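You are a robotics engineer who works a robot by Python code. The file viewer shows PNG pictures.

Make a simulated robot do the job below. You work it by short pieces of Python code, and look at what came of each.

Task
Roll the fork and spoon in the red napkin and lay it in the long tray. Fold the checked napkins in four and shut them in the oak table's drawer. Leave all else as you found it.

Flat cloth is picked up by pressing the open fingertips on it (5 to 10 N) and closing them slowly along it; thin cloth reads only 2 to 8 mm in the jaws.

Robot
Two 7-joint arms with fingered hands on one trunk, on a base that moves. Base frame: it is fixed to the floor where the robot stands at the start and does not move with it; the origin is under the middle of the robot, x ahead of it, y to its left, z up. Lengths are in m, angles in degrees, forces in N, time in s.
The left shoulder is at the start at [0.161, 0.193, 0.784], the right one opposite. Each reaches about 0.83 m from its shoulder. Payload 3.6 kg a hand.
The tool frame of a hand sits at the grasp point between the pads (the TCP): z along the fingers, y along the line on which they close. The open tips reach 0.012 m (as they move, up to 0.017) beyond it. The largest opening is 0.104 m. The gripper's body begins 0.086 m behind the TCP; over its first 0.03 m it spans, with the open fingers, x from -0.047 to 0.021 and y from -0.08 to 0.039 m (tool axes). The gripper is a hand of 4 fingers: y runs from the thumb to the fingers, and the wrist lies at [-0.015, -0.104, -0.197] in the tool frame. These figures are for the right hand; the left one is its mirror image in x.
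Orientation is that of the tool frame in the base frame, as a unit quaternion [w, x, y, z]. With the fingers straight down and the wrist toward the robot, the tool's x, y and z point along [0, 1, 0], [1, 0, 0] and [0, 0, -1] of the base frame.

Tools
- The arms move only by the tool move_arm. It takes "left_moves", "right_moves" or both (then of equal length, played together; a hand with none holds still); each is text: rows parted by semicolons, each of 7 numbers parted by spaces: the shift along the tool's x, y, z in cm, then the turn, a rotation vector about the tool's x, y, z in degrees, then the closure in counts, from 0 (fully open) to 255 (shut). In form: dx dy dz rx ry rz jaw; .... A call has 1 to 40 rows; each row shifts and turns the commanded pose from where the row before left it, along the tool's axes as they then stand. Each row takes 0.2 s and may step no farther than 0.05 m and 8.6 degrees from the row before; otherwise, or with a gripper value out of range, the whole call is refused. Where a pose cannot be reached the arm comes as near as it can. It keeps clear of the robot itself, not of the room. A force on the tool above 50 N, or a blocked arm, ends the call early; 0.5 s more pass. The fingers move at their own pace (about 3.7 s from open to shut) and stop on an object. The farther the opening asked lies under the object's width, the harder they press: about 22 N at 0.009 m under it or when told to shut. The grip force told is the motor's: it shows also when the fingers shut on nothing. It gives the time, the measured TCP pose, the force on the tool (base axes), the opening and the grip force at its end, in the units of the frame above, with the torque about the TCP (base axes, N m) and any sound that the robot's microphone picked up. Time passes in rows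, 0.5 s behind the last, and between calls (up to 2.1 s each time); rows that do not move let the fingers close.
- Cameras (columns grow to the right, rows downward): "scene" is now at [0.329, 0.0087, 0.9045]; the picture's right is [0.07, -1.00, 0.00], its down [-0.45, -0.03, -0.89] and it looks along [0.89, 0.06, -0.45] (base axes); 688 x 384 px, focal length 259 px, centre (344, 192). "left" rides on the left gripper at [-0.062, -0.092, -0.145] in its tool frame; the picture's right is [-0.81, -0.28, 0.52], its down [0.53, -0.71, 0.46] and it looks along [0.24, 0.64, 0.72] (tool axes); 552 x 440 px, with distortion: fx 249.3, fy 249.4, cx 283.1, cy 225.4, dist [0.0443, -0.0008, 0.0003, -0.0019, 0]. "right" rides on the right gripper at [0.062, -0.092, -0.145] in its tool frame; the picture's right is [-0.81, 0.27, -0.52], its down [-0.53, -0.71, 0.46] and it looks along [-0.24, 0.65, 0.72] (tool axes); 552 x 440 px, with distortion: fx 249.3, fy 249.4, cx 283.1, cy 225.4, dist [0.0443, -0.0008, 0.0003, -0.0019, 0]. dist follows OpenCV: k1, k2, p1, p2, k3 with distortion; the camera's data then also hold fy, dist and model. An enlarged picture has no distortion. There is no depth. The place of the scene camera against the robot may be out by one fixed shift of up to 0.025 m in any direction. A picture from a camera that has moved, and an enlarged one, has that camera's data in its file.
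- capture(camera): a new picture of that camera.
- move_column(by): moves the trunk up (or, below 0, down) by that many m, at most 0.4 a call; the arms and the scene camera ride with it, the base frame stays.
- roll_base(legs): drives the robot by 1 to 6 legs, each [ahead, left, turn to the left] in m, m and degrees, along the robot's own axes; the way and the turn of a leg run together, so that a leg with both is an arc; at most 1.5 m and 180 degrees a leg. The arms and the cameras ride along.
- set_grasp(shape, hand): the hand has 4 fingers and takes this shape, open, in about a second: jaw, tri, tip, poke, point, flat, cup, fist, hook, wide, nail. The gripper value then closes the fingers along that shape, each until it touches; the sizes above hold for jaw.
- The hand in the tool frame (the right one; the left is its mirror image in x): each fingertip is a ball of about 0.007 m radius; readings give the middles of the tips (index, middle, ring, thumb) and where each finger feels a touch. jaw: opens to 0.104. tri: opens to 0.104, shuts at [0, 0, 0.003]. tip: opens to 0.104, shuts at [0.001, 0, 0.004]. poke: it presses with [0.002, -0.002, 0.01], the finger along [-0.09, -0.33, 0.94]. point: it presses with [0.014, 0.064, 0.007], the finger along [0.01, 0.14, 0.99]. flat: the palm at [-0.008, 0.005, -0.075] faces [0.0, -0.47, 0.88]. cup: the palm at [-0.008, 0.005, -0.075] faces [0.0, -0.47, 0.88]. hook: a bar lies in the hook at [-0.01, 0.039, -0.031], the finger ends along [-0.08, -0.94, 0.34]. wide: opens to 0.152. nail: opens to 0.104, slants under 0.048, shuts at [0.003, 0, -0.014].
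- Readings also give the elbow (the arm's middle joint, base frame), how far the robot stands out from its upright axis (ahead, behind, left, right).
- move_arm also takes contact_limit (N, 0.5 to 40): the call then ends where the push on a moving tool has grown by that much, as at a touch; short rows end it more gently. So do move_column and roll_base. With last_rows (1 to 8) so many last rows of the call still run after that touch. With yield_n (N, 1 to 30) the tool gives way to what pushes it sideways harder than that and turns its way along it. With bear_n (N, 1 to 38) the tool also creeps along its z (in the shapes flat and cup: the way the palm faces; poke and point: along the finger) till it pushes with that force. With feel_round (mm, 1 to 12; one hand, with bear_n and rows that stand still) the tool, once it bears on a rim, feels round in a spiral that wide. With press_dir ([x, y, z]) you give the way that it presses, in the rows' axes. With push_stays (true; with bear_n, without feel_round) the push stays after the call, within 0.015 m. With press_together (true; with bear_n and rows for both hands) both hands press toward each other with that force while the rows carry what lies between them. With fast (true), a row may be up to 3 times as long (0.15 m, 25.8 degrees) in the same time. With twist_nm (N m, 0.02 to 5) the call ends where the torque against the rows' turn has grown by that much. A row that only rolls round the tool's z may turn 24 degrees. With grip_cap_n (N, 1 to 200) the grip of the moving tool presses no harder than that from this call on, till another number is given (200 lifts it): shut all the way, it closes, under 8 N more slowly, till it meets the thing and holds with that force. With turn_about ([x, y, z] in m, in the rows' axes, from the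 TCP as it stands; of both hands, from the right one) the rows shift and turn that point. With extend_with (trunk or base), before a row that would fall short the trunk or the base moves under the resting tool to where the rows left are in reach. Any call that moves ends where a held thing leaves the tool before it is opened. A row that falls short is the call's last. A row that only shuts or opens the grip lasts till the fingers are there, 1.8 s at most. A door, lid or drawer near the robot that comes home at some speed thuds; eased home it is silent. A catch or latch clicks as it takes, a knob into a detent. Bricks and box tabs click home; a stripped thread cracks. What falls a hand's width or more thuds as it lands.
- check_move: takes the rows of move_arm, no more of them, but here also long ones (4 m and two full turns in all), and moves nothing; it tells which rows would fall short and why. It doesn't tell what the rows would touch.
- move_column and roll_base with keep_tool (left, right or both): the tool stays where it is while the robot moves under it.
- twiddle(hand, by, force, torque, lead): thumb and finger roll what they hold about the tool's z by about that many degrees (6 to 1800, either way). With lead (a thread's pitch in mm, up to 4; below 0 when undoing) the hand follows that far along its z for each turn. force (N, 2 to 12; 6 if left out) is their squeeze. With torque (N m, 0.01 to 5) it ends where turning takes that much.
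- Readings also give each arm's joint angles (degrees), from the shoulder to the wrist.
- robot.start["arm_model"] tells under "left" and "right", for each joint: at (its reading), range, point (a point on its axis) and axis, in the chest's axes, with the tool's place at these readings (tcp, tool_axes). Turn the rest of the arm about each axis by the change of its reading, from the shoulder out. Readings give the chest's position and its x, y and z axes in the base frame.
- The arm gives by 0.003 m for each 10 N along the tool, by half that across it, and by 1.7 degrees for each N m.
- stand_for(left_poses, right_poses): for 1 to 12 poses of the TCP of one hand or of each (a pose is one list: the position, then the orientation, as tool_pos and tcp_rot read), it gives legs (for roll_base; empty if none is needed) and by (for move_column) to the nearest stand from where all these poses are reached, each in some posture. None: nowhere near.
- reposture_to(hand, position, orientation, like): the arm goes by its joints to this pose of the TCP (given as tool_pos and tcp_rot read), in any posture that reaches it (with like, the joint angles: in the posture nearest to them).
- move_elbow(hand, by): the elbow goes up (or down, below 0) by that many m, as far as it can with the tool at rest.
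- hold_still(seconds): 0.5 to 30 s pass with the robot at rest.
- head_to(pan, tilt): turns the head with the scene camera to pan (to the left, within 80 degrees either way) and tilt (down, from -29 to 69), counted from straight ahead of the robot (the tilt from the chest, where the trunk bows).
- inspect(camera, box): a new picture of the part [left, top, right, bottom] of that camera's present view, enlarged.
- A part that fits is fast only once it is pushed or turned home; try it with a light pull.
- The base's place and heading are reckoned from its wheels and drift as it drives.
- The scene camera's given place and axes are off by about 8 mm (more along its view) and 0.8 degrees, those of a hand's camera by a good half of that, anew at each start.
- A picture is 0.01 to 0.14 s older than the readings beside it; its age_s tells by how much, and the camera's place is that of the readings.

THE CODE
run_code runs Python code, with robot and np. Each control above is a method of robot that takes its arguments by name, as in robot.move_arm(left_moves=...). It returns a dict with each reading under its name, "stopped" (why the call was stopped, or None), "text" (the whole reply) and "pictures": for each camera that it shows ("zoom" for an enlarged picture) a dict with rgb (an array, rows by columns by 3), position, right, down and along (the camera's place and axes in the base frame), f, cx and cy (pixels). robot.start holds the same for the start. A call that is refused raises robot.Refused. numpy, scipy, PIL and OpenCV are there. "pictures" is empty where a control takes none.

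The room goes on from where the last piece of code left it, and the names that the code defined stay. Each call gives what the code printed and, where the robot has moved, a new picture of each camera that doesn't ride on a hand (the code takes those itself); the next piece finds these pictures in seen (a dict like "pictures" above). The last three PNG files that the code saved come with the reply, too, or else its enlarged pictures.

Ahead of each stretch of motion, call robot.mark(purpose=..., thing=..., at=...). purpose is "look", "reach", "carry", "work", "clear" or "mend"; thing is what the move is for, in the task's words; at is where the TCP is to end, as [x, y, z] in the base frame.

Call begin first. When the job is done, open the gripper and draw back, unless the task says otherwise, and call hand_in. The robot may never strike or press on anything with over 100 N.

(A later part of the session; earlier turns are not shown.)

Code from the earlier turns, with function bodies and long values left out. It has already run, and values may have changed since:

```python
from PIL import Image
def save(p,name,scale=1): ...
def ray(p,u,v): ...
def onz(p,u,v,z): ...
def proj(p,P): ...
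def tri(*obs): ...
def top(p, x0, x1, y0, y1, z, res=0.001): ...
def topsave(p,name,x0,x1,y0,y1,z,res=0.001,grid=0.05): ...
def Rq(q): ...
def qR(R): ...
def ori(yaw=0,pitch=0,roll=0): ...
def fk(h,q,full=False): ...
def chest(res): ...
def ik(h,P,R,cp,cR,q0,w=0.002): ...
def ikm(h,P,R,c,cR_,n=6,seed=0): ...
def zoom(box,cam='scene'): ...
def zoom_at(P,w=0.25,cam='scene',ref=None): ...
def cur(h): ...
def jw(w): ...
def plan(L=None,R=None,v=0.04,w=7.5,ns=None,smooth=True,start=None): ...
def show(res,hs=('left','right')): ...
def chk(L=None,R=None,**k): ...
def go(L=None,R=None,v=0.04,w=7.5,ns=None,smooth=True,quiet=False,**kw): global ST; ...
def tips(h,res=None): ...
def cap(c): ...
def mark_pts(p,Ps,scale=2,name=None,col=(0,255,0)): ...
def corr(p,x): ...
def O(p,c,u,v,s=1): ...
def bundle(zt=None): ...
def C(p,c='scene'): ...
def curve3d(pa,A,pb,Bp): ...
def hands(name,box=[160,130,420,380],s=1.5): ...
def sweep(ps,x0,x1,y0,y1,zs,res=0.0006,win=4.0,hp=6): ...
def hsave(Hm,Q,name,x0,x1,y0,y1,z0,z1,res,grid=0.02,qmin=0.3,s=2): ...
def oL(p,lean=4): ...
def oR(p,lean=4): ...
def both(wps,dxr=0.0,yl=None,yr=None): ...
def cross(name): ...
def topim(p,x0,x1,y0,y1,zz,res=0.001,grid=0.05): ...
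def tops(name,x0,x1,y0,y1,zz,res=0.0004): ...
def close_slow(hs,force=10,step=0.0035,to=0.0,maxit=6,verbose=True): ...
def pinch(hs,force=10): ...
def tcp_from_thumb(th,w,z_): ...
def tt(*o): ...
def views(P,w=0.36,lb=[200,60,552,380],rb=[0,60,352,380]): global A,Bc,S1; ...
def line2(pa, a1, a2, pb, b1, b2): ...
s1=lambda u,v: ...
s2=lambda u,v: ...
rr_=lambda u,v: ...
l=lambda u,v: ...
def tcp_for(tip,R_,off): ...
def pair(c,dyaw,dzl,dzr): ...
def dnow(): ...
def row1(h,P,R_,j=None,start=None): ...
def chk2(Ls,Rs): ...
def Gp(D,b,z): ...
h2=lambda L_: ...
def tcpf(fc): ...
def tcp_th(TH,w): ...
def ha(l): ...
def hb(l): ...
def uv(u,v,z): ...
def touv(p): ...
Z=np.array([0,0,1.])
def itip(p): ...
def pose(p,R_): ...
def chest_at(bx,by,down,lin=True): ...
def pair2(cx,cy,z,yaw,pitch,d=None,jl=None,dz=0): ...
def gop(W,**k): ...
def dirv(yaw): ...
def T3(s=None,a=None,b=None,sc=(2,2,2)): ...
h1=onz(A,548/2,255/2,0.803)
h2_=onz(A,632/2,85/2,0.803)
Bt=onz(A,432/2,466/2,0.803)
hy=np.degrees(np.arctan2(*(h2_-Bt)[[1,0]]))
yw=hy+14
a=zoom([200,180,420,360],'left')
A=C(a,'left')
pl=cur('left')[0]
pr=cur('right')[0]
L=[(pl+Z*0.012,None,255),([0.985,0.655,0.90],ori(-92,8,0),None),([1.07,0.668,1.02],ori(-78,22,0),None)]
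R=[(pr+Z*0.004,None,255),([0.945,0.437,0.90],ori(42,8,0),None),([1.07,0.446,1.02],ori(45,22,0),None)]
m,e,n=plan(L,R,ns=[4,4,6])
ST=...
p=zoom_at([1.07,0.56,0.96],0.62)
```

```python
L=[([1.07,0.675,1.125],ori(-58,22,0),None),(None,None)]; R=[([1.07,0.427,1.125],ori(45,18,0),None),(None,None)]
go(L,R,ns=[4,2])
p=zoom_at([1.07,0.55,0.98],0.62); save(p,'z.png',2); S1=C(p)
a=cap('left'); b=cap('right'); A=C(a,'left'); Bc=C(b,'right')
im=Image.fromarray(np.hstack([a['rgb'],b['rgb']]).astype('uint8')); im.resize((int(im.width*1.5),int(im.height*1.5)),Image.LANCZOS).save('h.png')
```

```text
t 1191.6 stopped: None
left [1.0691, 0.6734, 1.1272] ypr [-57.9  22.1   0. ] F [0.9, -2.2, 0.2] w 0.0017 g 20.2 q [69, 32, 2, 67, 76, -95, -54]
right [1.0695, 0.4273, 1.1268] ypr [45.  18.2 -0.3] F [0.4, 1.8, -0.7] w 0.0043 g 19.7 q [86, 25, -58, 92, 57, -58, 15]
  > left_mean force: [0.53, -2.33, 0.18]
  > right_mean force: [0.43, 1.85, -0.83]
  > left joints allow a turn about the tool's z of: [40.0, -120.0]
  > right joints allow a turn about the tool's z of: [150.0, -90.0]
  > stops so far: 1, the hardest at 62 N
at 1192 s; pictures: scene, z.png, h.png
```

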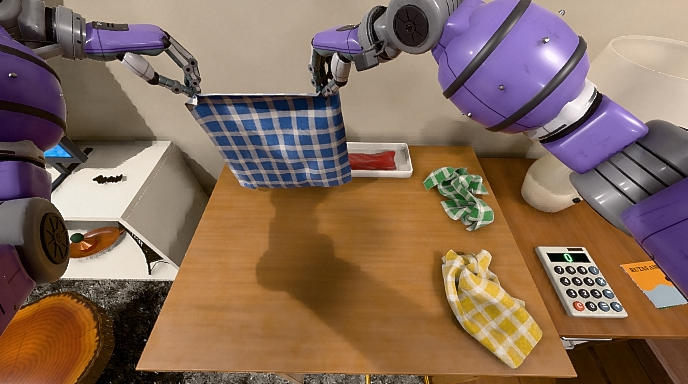

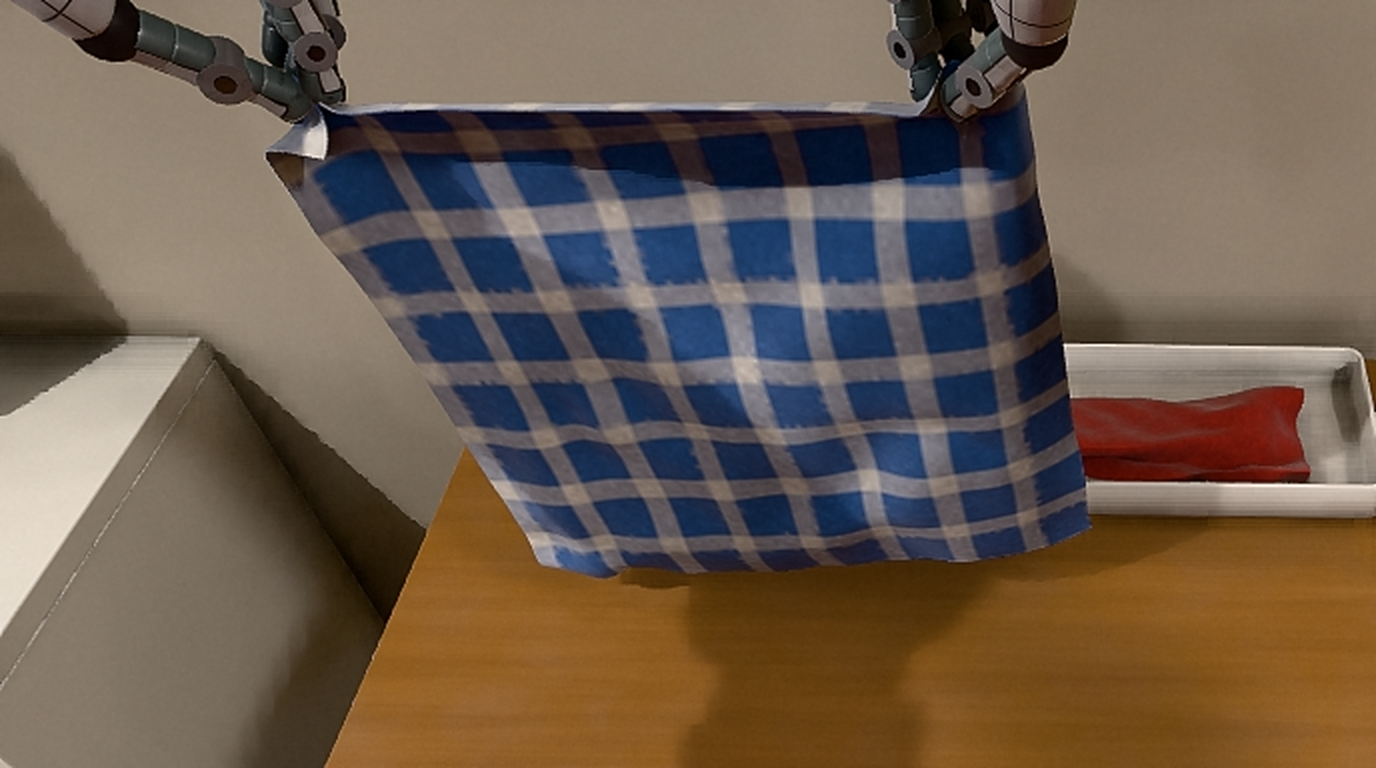

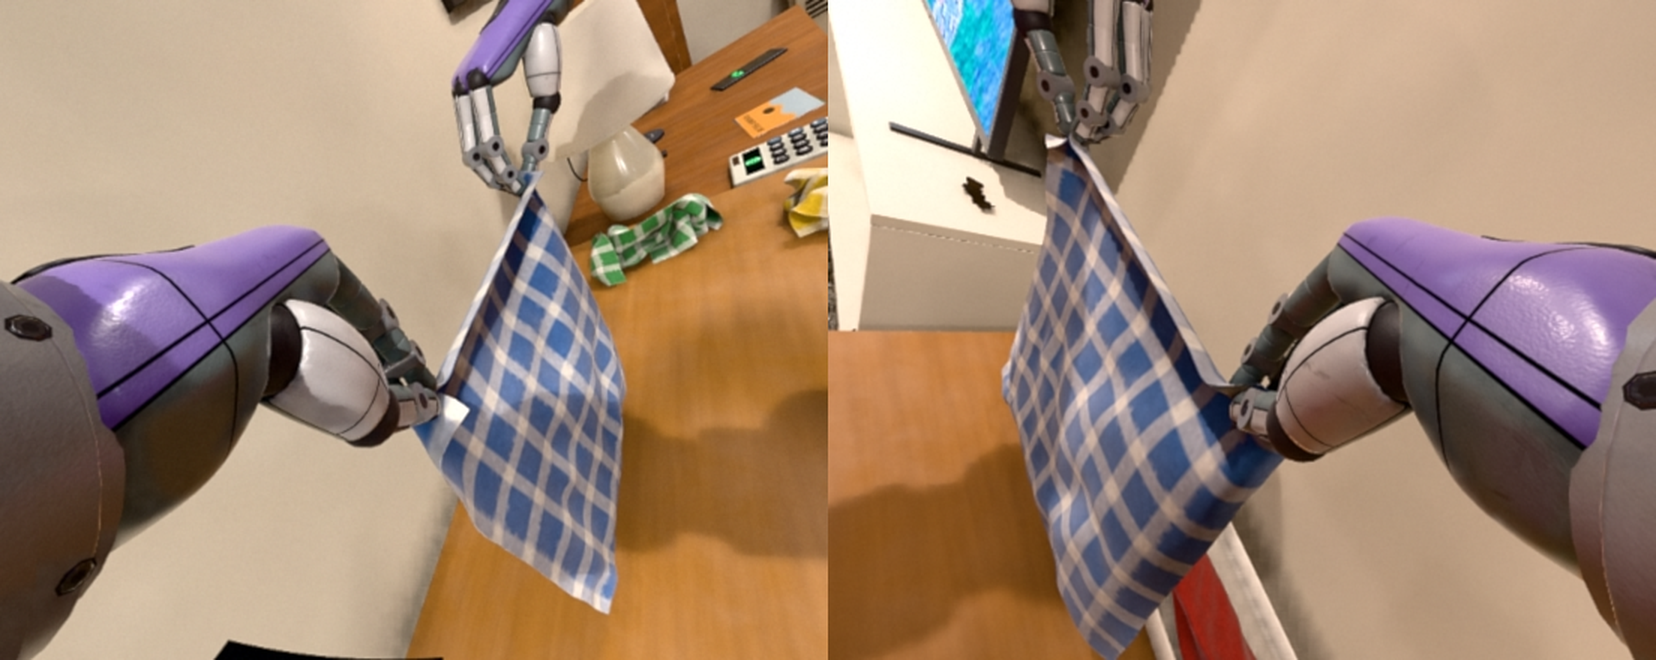

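```python
print('LB',tt((S1,540/2,562/2),(A,609/1.5,612/1.5)))
print('RB',tt((S1,1091/2,527/2),(A,627/1.5,388/1.5)))
print('LT tip',tt((S1,322/2,158/2),(A,469/1.5,410/1.5)))
print('L band2 edge',tt((S1,330/2,245/2),(Bc,(1045-828)/1.5,215/1.5)))
for uv_ in [(610,577),(780,570),(965,562)]: print(uv_,[ (lambda o,d:(o+d*(1.07-o[0])/d[0]).round(3))(*ray(S1,uv_[0]/2,uv_[1]/2))])
for uv_ in [(268,152),(1027,92),(400,302),(1052,290)]: print(uv_,[ (lambda o,d:(o+d*(1.08-o[0])/d[0]).round(3))(*ray(S1,uv_[0]/2,uv_[1]/2))])
```

```text
LB ([1.0834, 0.6687, 0.8467], [0.0023, 0.0023])
RB ([1.1149, 0.378, 0.8078], [0.0227, 0.0227])
LT tip ([1.0552, 0.6646, 1.1068], [0.0004, 0.0004])
L band2 edge ([1.0828, 0.6958, 1.042], [0.0064, 0.0064])
(610, 577) [array([1.07 , 0.629, 0.847])]
(780, 570) [array([1.07 , 0.536, 0.853])]
(965, 562) [array([1.07 , 0.437, 0.86 ])]
(268, 152) [array([1.08 , 0.7  , 1.094])]
(1027, 92) [array([1.08 , 0.401, 1.12 ])]
(400, 302) [array([1.08 , 0.677, 1.022])]
(1052, 290) [array([1.08 , 0.392, 1.029])]
at 1192 s; pictures: none, as the robot has not moved
```

```python
def P2(x,z,yl,yr,dz=-0.014,dx=0.0,pt=20,ywl=-58,ywr=45):
    return ([x,yl,z],ori(ywl,pt,0),None),([x+dx,yr,z+dz],ori(ywr,pt,0),None)
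def gol(PP,**k):
    L=[p[0] for p in PP]; R=[p[1] for p in PP]
    m,e,n=plan(L,R,ns=k.get('ns')); t=robot.check_move(**m)['text']
    if 'every row' not in t[:40]: print('NOT MOVED',t[:700]); return
    return go(L,R,**k)
robot.mark(purpose='work',thing='blue checked napkin (fold in half)',at=[0.885,0.478,0.815])
PP=[P2(0.93,1.115,0.705,0.464),P2(0.85,1.10,0.718,0.477),P2(0.85,1.082,0.718,0.477),P2(0.90,1.055,0.718,0.477),P2(0.97,1.0,0.718,0.477,pt=15),P2(1.035,0.945,0.718,0.477,pt=10)]
gol(PP,ns=[5,4,3,4,4,4])
p=zoom_at([0.95,0.58,0.83],0.5); save(p,'z.png',2); S1=C(p)
topsave(S1,'top.png',0.80,1.10,0.38,0.78,0.803,0.0004,0.02)
```

```text
t 1197.6 stopped: None
left [1.0353, 0.7195, 0.9448] ypr [-58.4  10.1   0.2] F [0.3, -1.5, 0.3] w 0.0017 g 20.1 q [55, 36, -6, 60, 77, -84, -70]
right [1.0344, 0.4767, 0.9318] ypr [45.   9.9 -0.1] F [0.3, 1.5, -0.3] w 0.0043 g 20.3 q [74, 17, -72, 82, 43, -47, 21]
  > left joints allow a turn about the tool's z of: [30.0, -210.0]
  > right joints allow a turn about the tool's z of: [120.0, -70.0]
  > stops so far: 1, the hardest at 62 N
at 1198 s; pictures: scene, z.png, top.png
```

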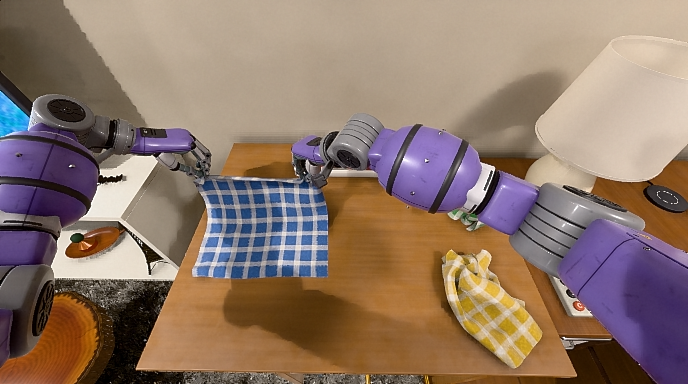

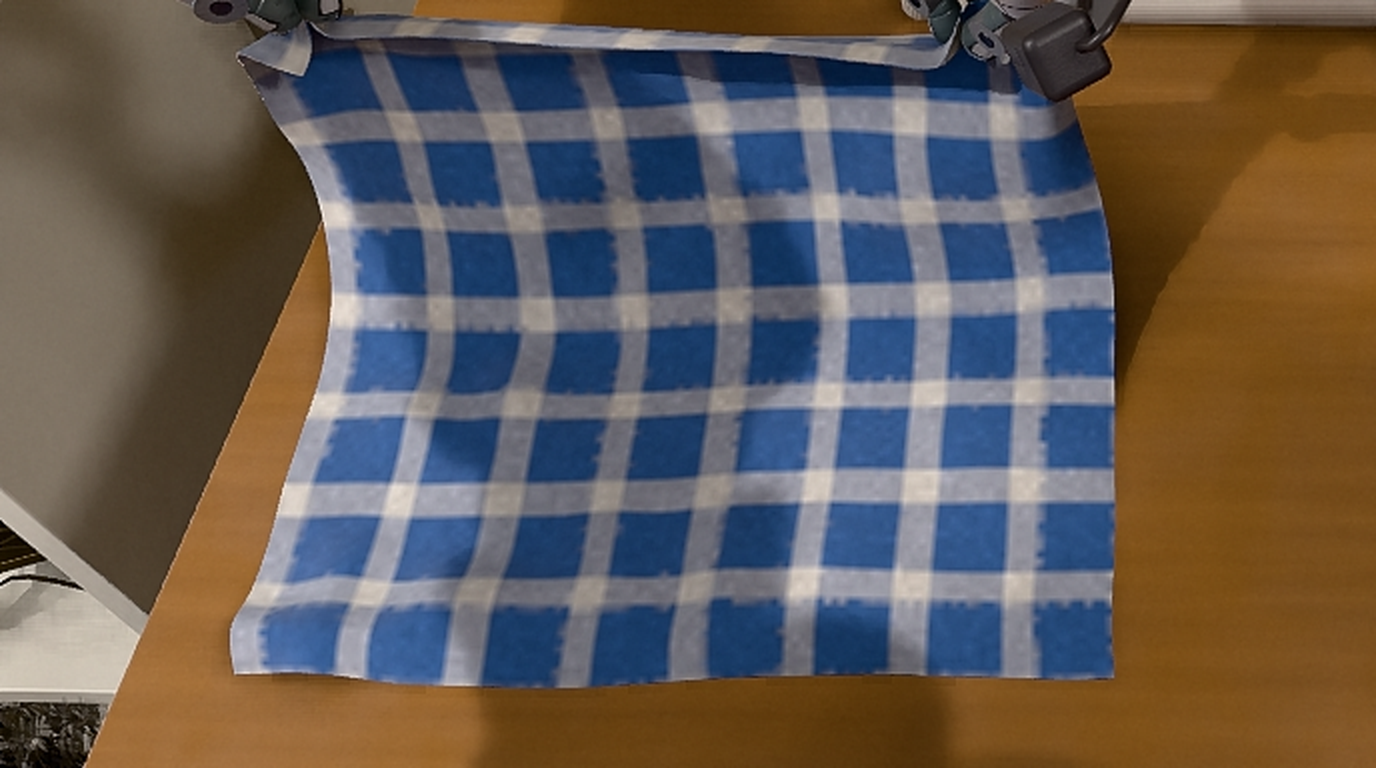

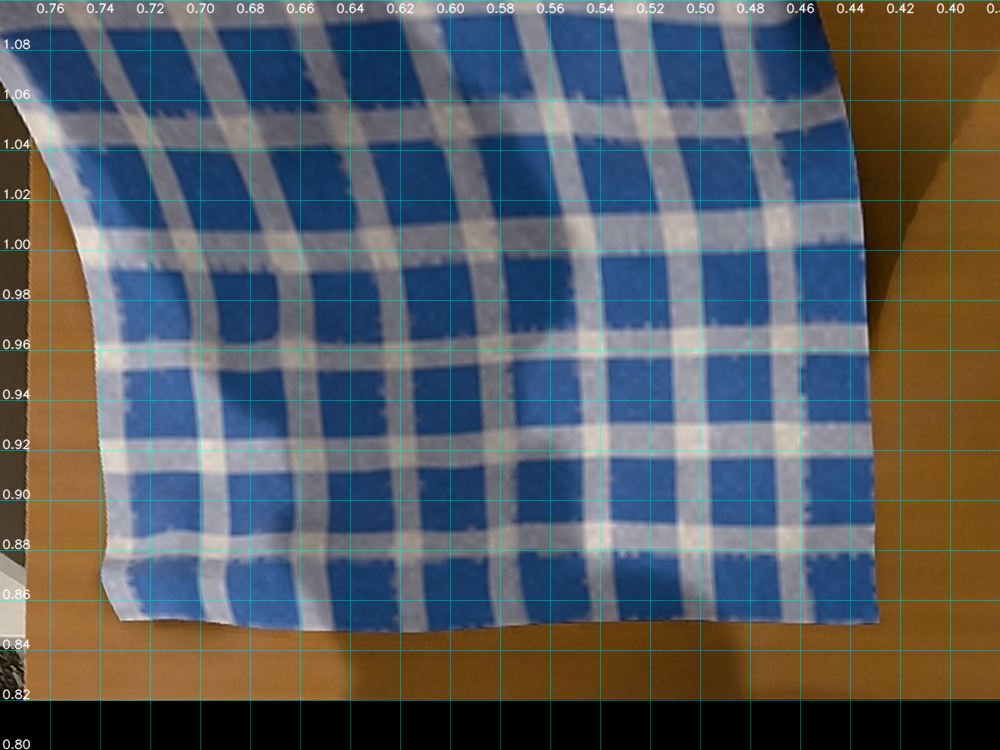

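```python
PP=[P2(0.985,0.935,0.716,0.475,dz=-0.012,dx=0.003,pt=7,ywl=-62),P2(0.925,0.885,0.712,0.472,dz=-0.007,dx=0.008,pt=3,ywl=-70),P2(0.872,0.835,0.710,0.470,dz=0,dx=0.014,pt=0,ywl=-76)]
gol(PP,ns=[4,4,5])
p=zoom_at([0.92,0.58,0.81],0.44); save(p,'z.png',2); S1=C(p)
topsave(S1,'top.png',0.80,1.06,0.38,0.78,0.806,0.0004,0.02)
hands('h.png',[200,170,460,400],1.5)
```

```text
t 1200.8 stopped: None
left [0.8721, 0.7092, 0.8353] ypr [-75.8   0.2   0.1] F [0.6, -0.8, 0.4] w 0.0017 g 20.4 q [22, 42, -2, 86, 79, -83, -78]
right [0.8865, 0.47, 0.8352] ypr [45.   0.1  0.3] F [0.3, 0.4, -0.2] w 0.0043 g 19.8 q [60, 21, -80, 100, 25, -58, 38]
  > left joints allow a turn about the tool's z of: [130.0, -120.0]
  > right joints allow a turn about the tool's z of: [110.0, -130.0]
  > stops so far: 1, the hardest at 62 N
at 1201 s; pictures: scene, z.png, top.png, h.png
```

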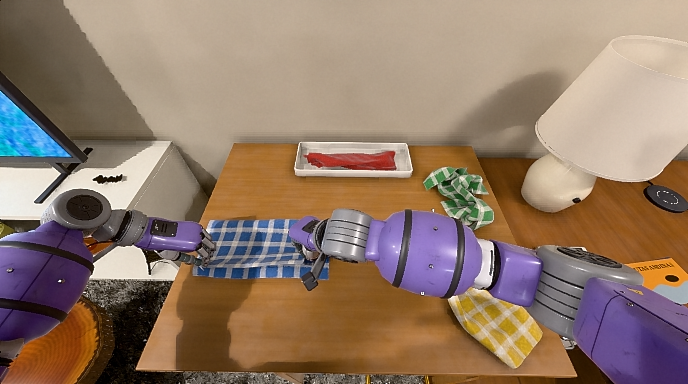

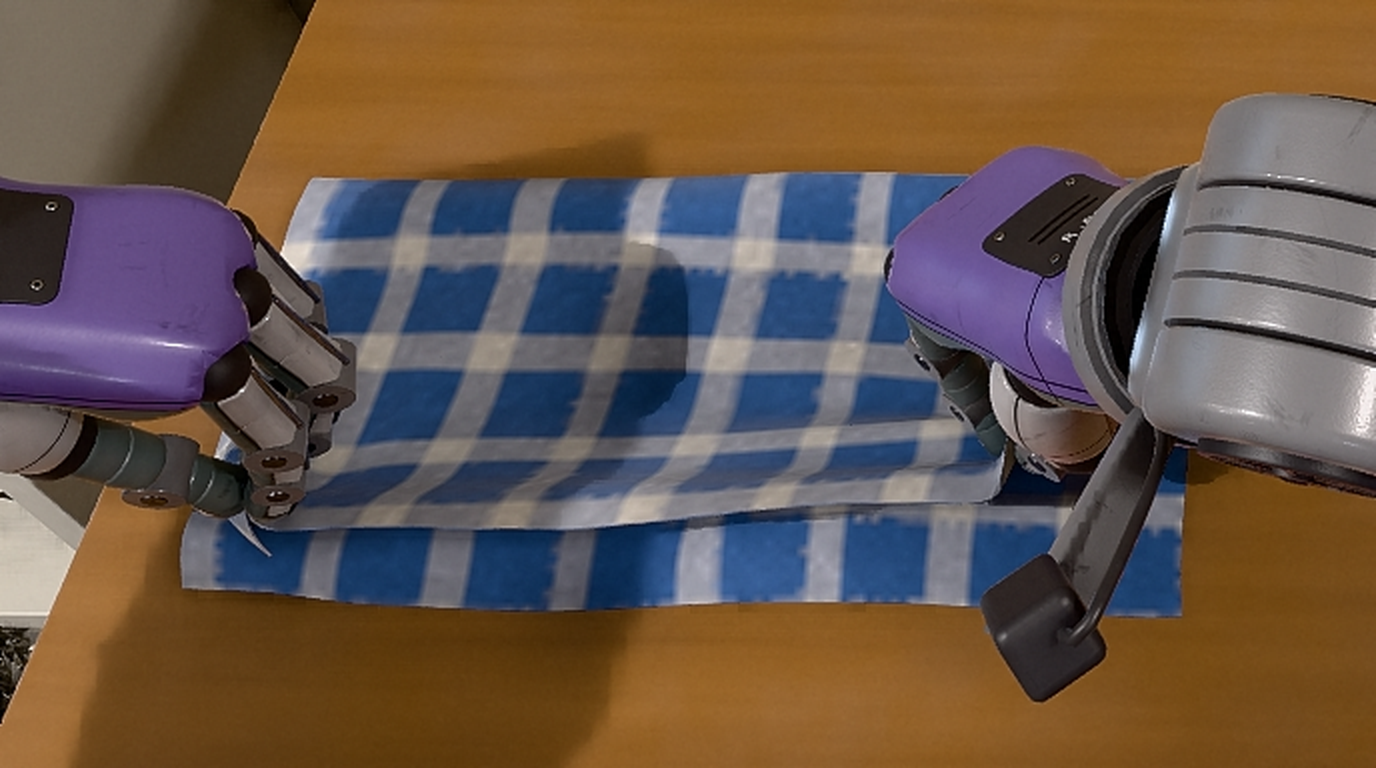

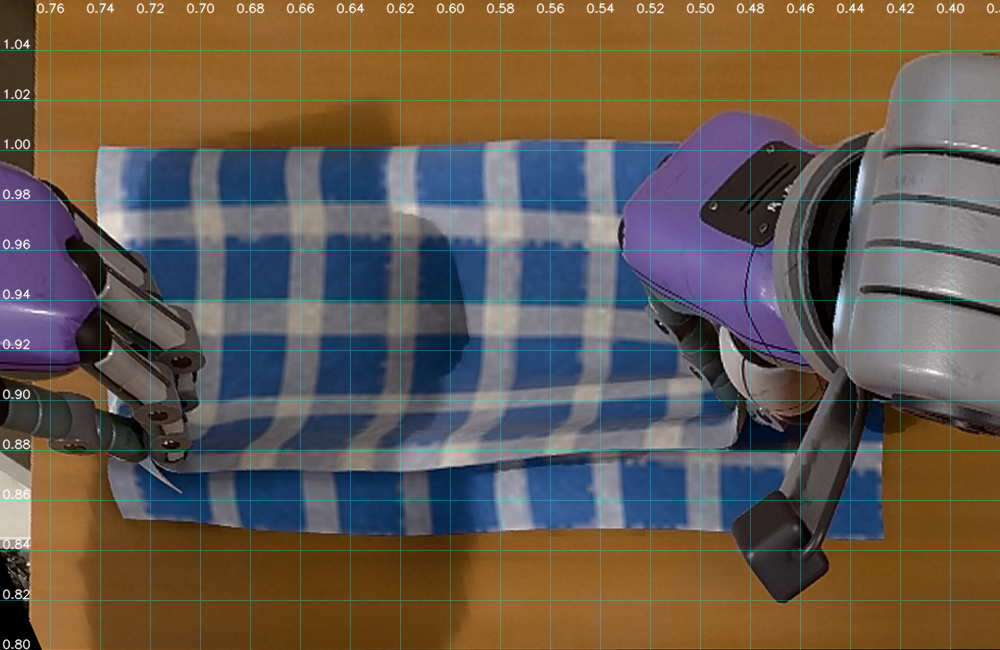

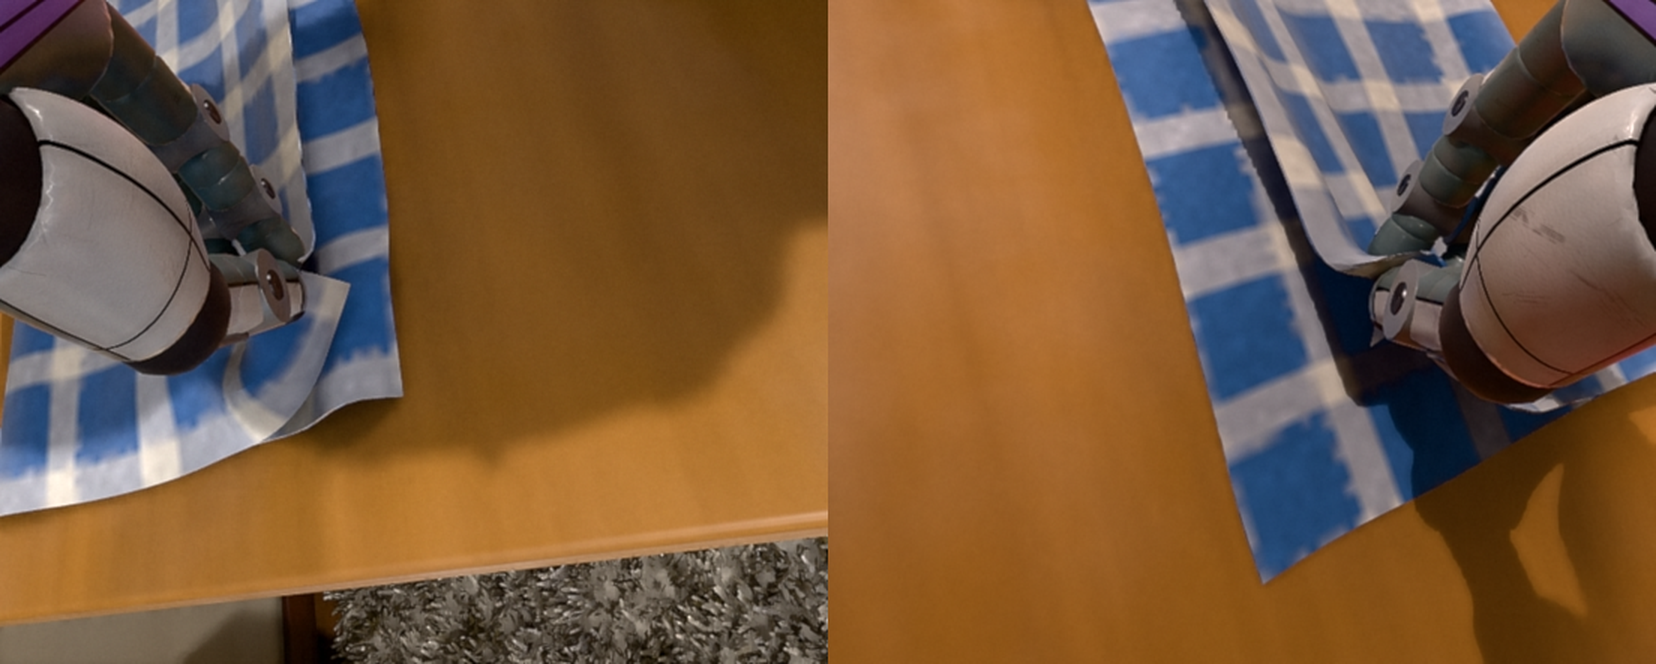

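```python
Lq=np.array([0.858,0.709,0.8165]); Rq_=np.array([0.868,0.467,0.8165])
gol([((Lq,ori(-78,0,0),None),(Rq_,ori(45,0,0),None))],ns=[4],quiet=True)
robot.mark(purpose='clear',thing='blue checked napkin',at=[0.89,0.39,0.87])
L=[(Lq-dirv(-78)*0.013,None,jw(0.028)),(Lq-dirv(-78)*0.03+Z*0.025,None,None),([0.86,0.78,0.885],ori(-60,5,0),None)]
R=[(Rq_-dirv(45)*0.013,None,jw(0.028)),(Rq_-dirv(45)*0.028+Z*0.025,None,None),([0.89,0.39,0.875],ori(70,0,0),jw(0.04))]
m,e,n=plan(L,R,ns=[6,3,4]); print(robot.check_move(**m)['text'][:100])
go(L,R,ns=[6,3,4])
p=zoom_at([0.92,0.58,0.81],0.44); save(p,'z.png',2); S1=C(p)
topsave(S1,'top.png',0.80,1.06,0.38,0.78,0.805,0.0004,0.02)
hands('h.png',[200,100,520,380],1.5)
```

```text
every row is in reach
left fingertips at the last pose, as now bent (base frame): [[0.86, 0.77, 0.88
t 1205.2 stopped: None
left [0.8588, 0.7812, 0.8847] ypr [-59.8   5.1  -0.2] F [0.8, 0.0, 0.2] w 0.0265 g 0.1 q [12, 48, 14, 88, 88, -81, -72]
right [0.8906, 0.3898, 0.8756] ypr [70.3 -0.1 -0.4] F [0.1, -0.6, -0.5] w 0.0391 g 0.1 q [74, 37, -86, 105, 61, -44, -1]
  > left joints allow a turn about the tool's z of: [130.0, -310.0]
  > right joints allow a turn about the tool's z of: [130.0, -170.0]
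  > stops so far: 1, the hardest at 62 N
at 1205 s; pictures: scene, z.png, top.png, h.png
```

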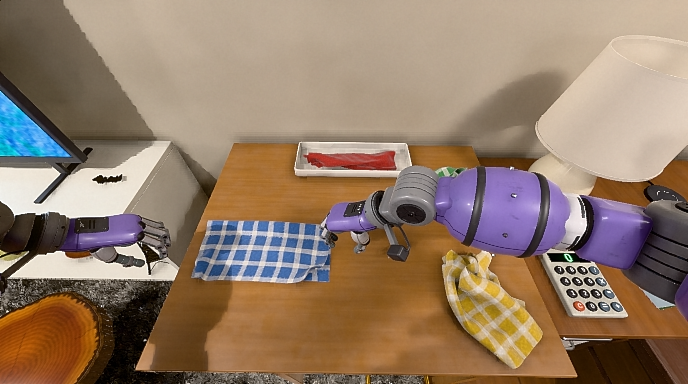

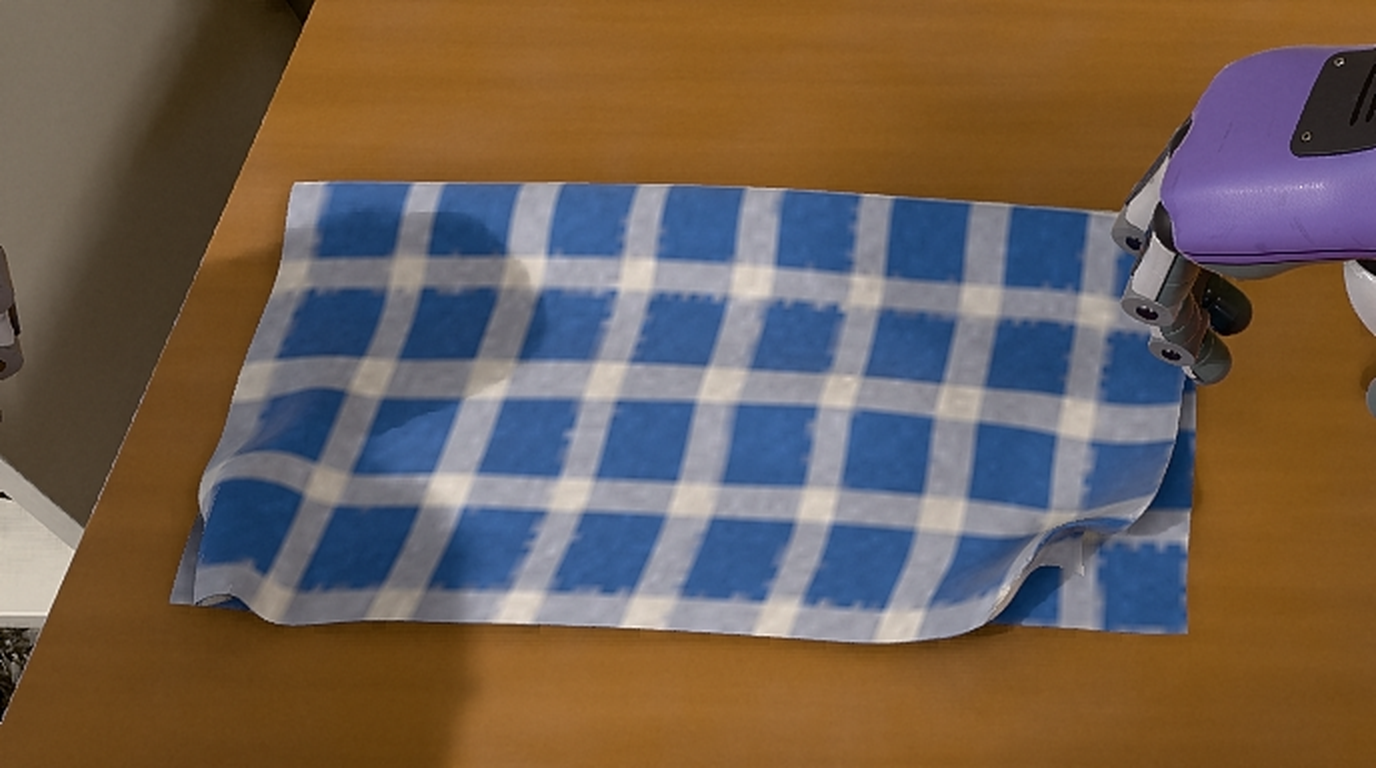

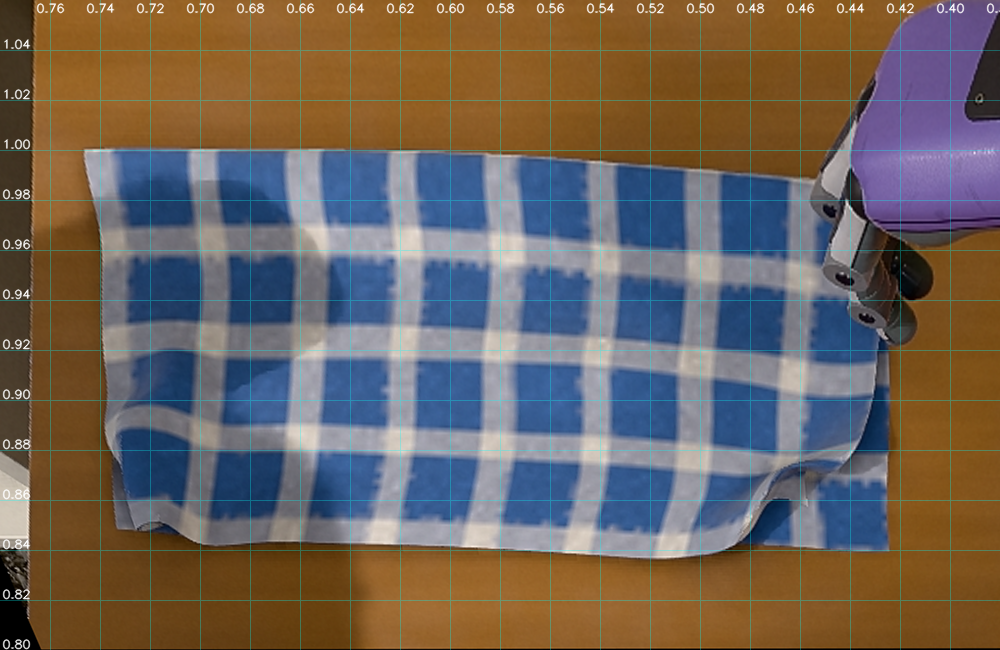

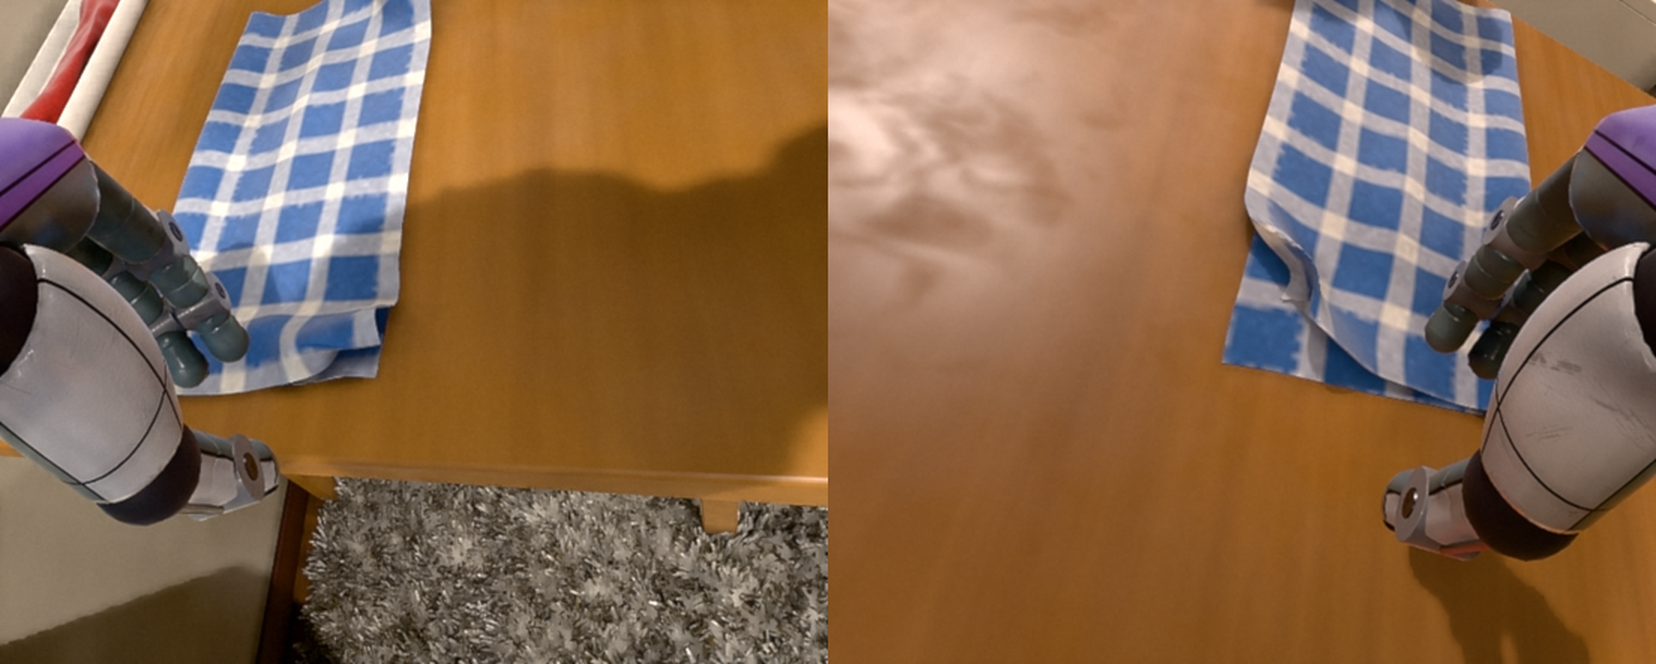

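```python
b=zoom([170,170,270,250],'right'); save(b,'b.png',2); Bc=C(b,'right')
p=zoom_at([0.865,0.46,0.81],0.12); save(p,'z.png',2); S1=C(p)
a=zoom([330,60,430,140],'left'); save(a,'a.png',2); A=C(a,'left')
```

```text
at 1205 s; pictures: b.png, z.png, a.png
```

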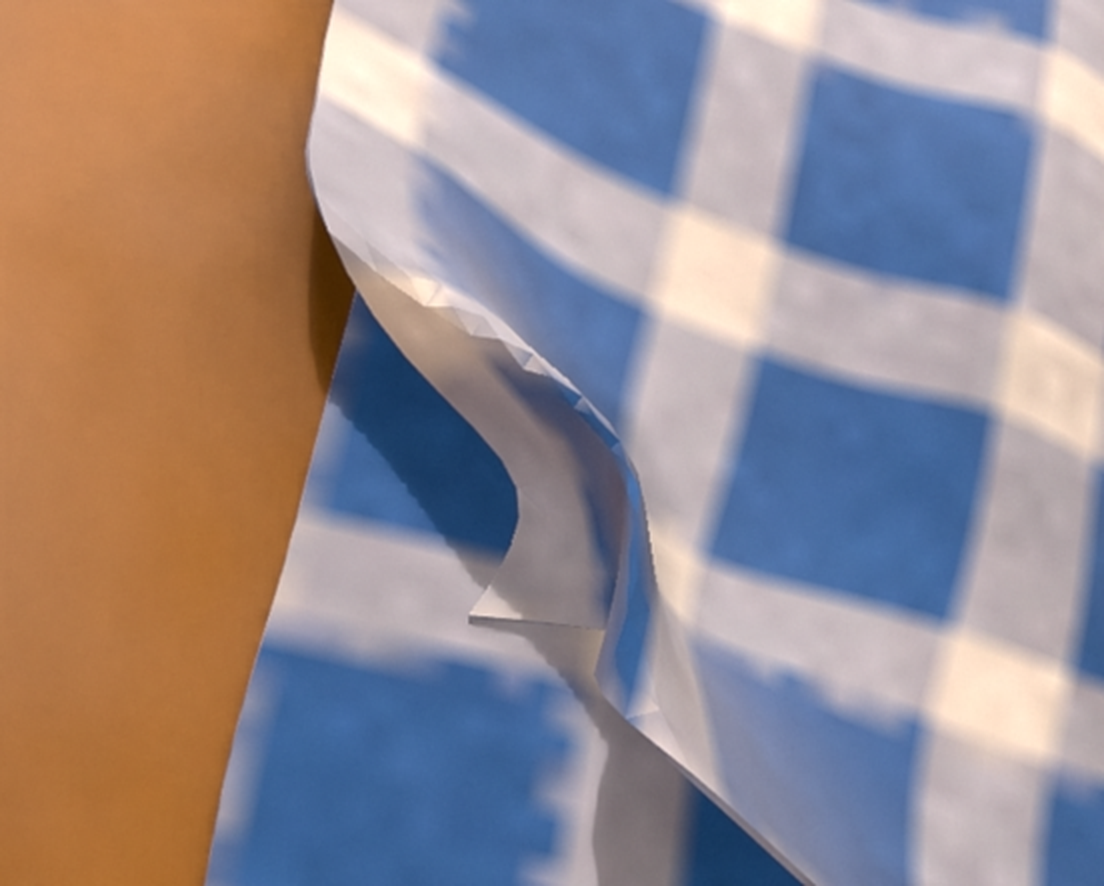

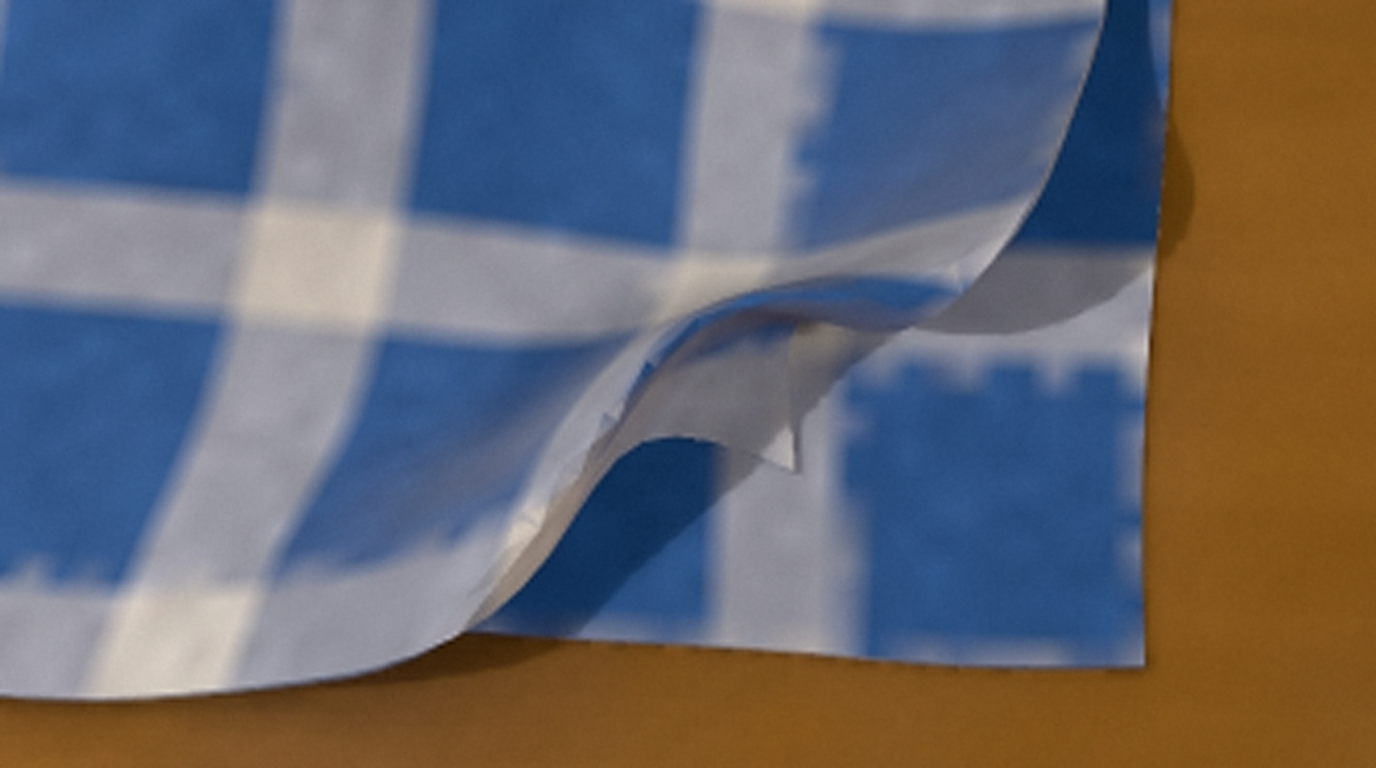

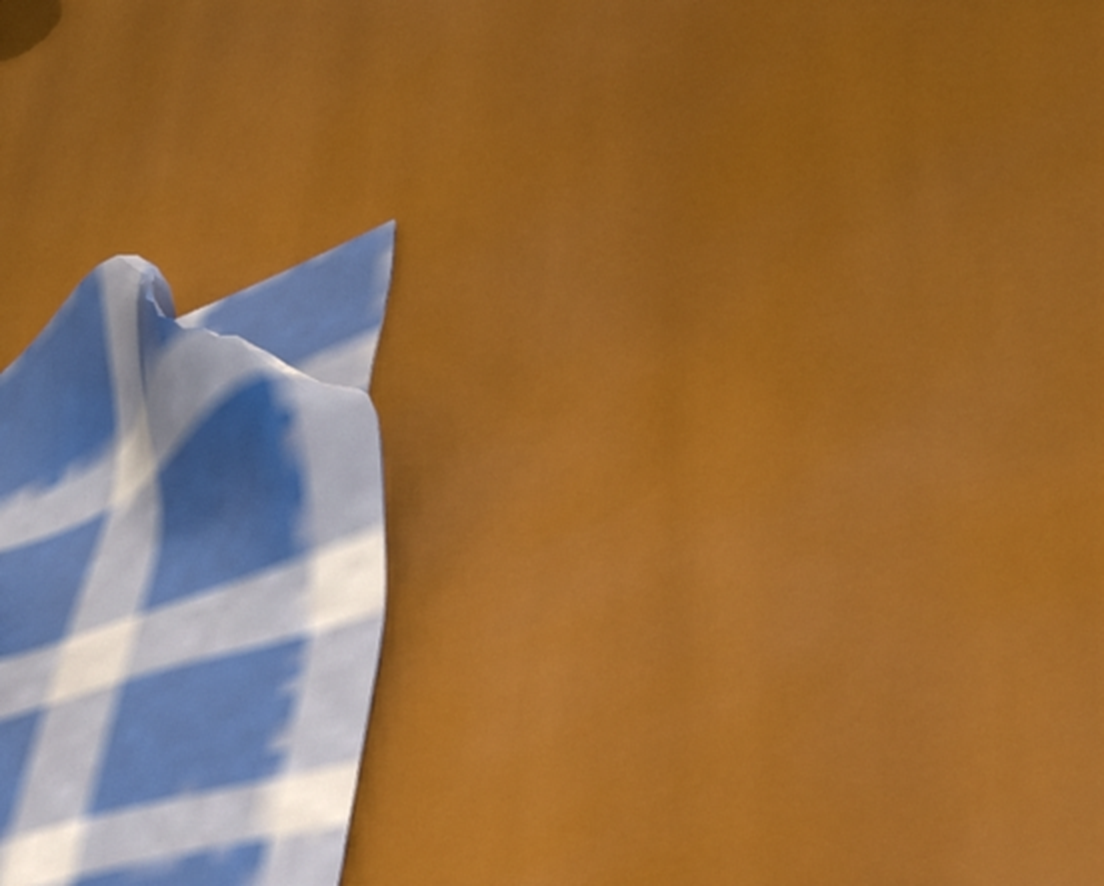

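```python
tp=T3((797,470),None,(470,620)); print('tip',tp,onz(Bc,235,310,0.805)); print('crest',T3((655,365),(215,332),(582,402)),T3((955,280),(125,256),(645,712)))
t0=onz(Bc,235,310,0.805); yw=47; o=0.055
th=t0+dirv(yw)*0.004; pr=th+dirv(yw)*(o/2+0.007); pr[2]=0.8165
robot.mark(purpose='work',thing='blue checked napkin (smooth the curled corner)',at=(pr-dirv(yw)*0.016).tolist())
R=[(pr-dirv(yw)*0.012+Z*0.028,ori(yw,0,0),jw(o)),(pr-dirv(yw)*0.008+Z*0.002,None,None),(pr,None,None)]
go(R=R,ns=[5,3,2],quiet=True)
b=zoom([150,200,330,370],'right'); save(b,'b0.png',1.4)
go(R=[(None,None)],ns=[3],bear_n=3,quiet=True)
p0=cur('right')[0]
go(R=[(p0-dirv(yw)*0.017,None,jw(o+0.034)),(None,None)],ns=[9,2],bear_n=3,smooth=False)
b=zoom([150,200,330,370],'right'); save(b,'b.png',1.4)
```

```text
tip ([0.8586, 0.4567, 0.8009], [0.0003, 0.0003]) [0.8574 0.454  0.805 ]
crest ([0.8591, 0.468, 0.8206], [0.0013, 0.0027, 0.0014]) ([0.8698, 0.441, 0.8204], [0.0012, 0.0019, 0.0011])
t 1211.4 stopped: None
right [0.8724, 0.4698, 0.8123] ypr [46.9  0.3  0.1] F [0.7, 0.0, 3.4] w 0.0917 g 0.1 q [59, 21, -83, 99, 23, -54, 38]
  > left_mean force: [0.74, 0.29, 0.15]
  > right_mean force: [0.2, -0.61, 3.23]
  > right joints allow a turn about the tool's z of: [110.0, -130.0]
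  > stops so far: 1, the hardest at 62 N
at 1212 s; pictures: scene, b0.png, b.png
```

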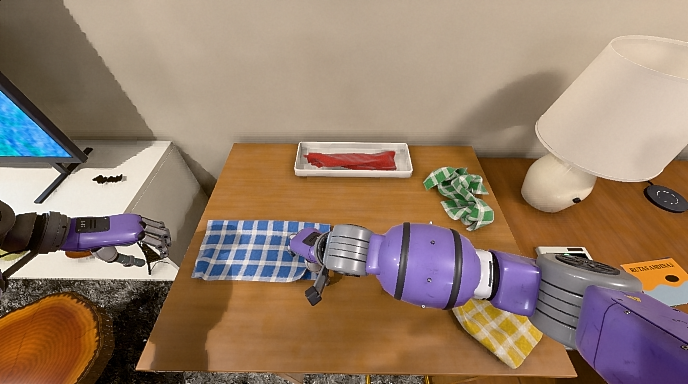

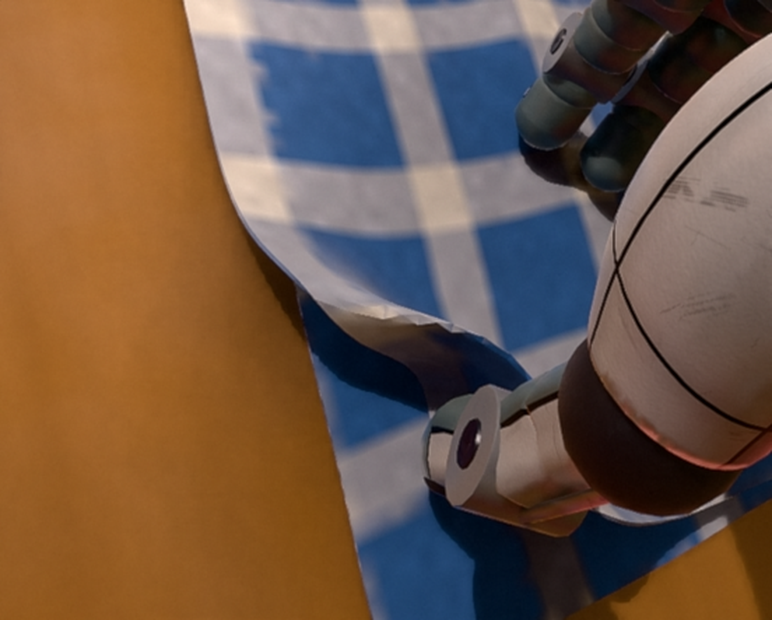

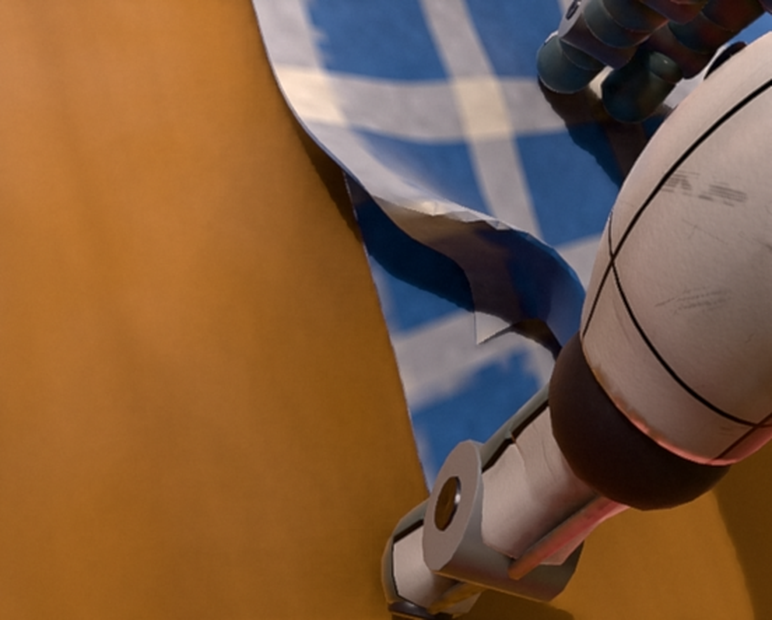

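```python
Bc=C(b,'right'); t0=onz(Bc,477/1.4,345/1.4,0.805); print(t0)
o=0.05; th=t0+dirv(yw)*0.006; pr=th+dirv(yw)*(o/2+0.007); pr[2]=0.8155
robot.mark(purpose='mend',thing='blue checked napkin (curled corner)',at=(pr-dirv(yw)*0.016).tolist())
p0=cur('right')[0]
go(R=[(p0+Z*0.005,None,None),(pr+Z*0.0025,ori(yw,2.0,0),jw(o)),(pr,None,None)],ns=[1,8,1],quiet=True)
go(R=[(None,None)],ns=[4],bear_n=6,quiet=True); print(tips('right'),ST.get('right_touch'))
b=zoom([150,200,330,370],'right'); save(b,'b0.png',1.4)
p0=cur('right')[0]
go(R=[(p0-dirv(yw)*0.015,None,jw(o+0.03)),(None,None)],ns=[9,2],bear_n=6,smooth=False)
b=zoom([150,200,330,370],'right'); save(b,'b.png',1.4)
```

```text
[0.8586 0.4588 0.805 ]
[[0.9024 0.5136 0.8105]
 [0.9142 0.5022 0.8107]
 [0.9256 0.492  0.8146]
 [0.863  0.4622 0.8104]] None
t 1217.5 stopped: None
right [0.8734, 0.4753, 0.8126] ypr [47.  1.  0.] F [-1.3, -2.3, 9.9] w 0.0809 g 6.2 q [58, 20, -82, 98, 22, -54, 37]
  > left_mean force: [0.73, 0.3, 0.15]
  > right_mean force: [0.22, -0.29, 7.48]
  > right joints allow a turn about the tool's z of: [110.0, -140.0]
  > stops so far: 1, the hardest at 62 N
at 1218 s; pictures: scene, b0.png, b.png
```

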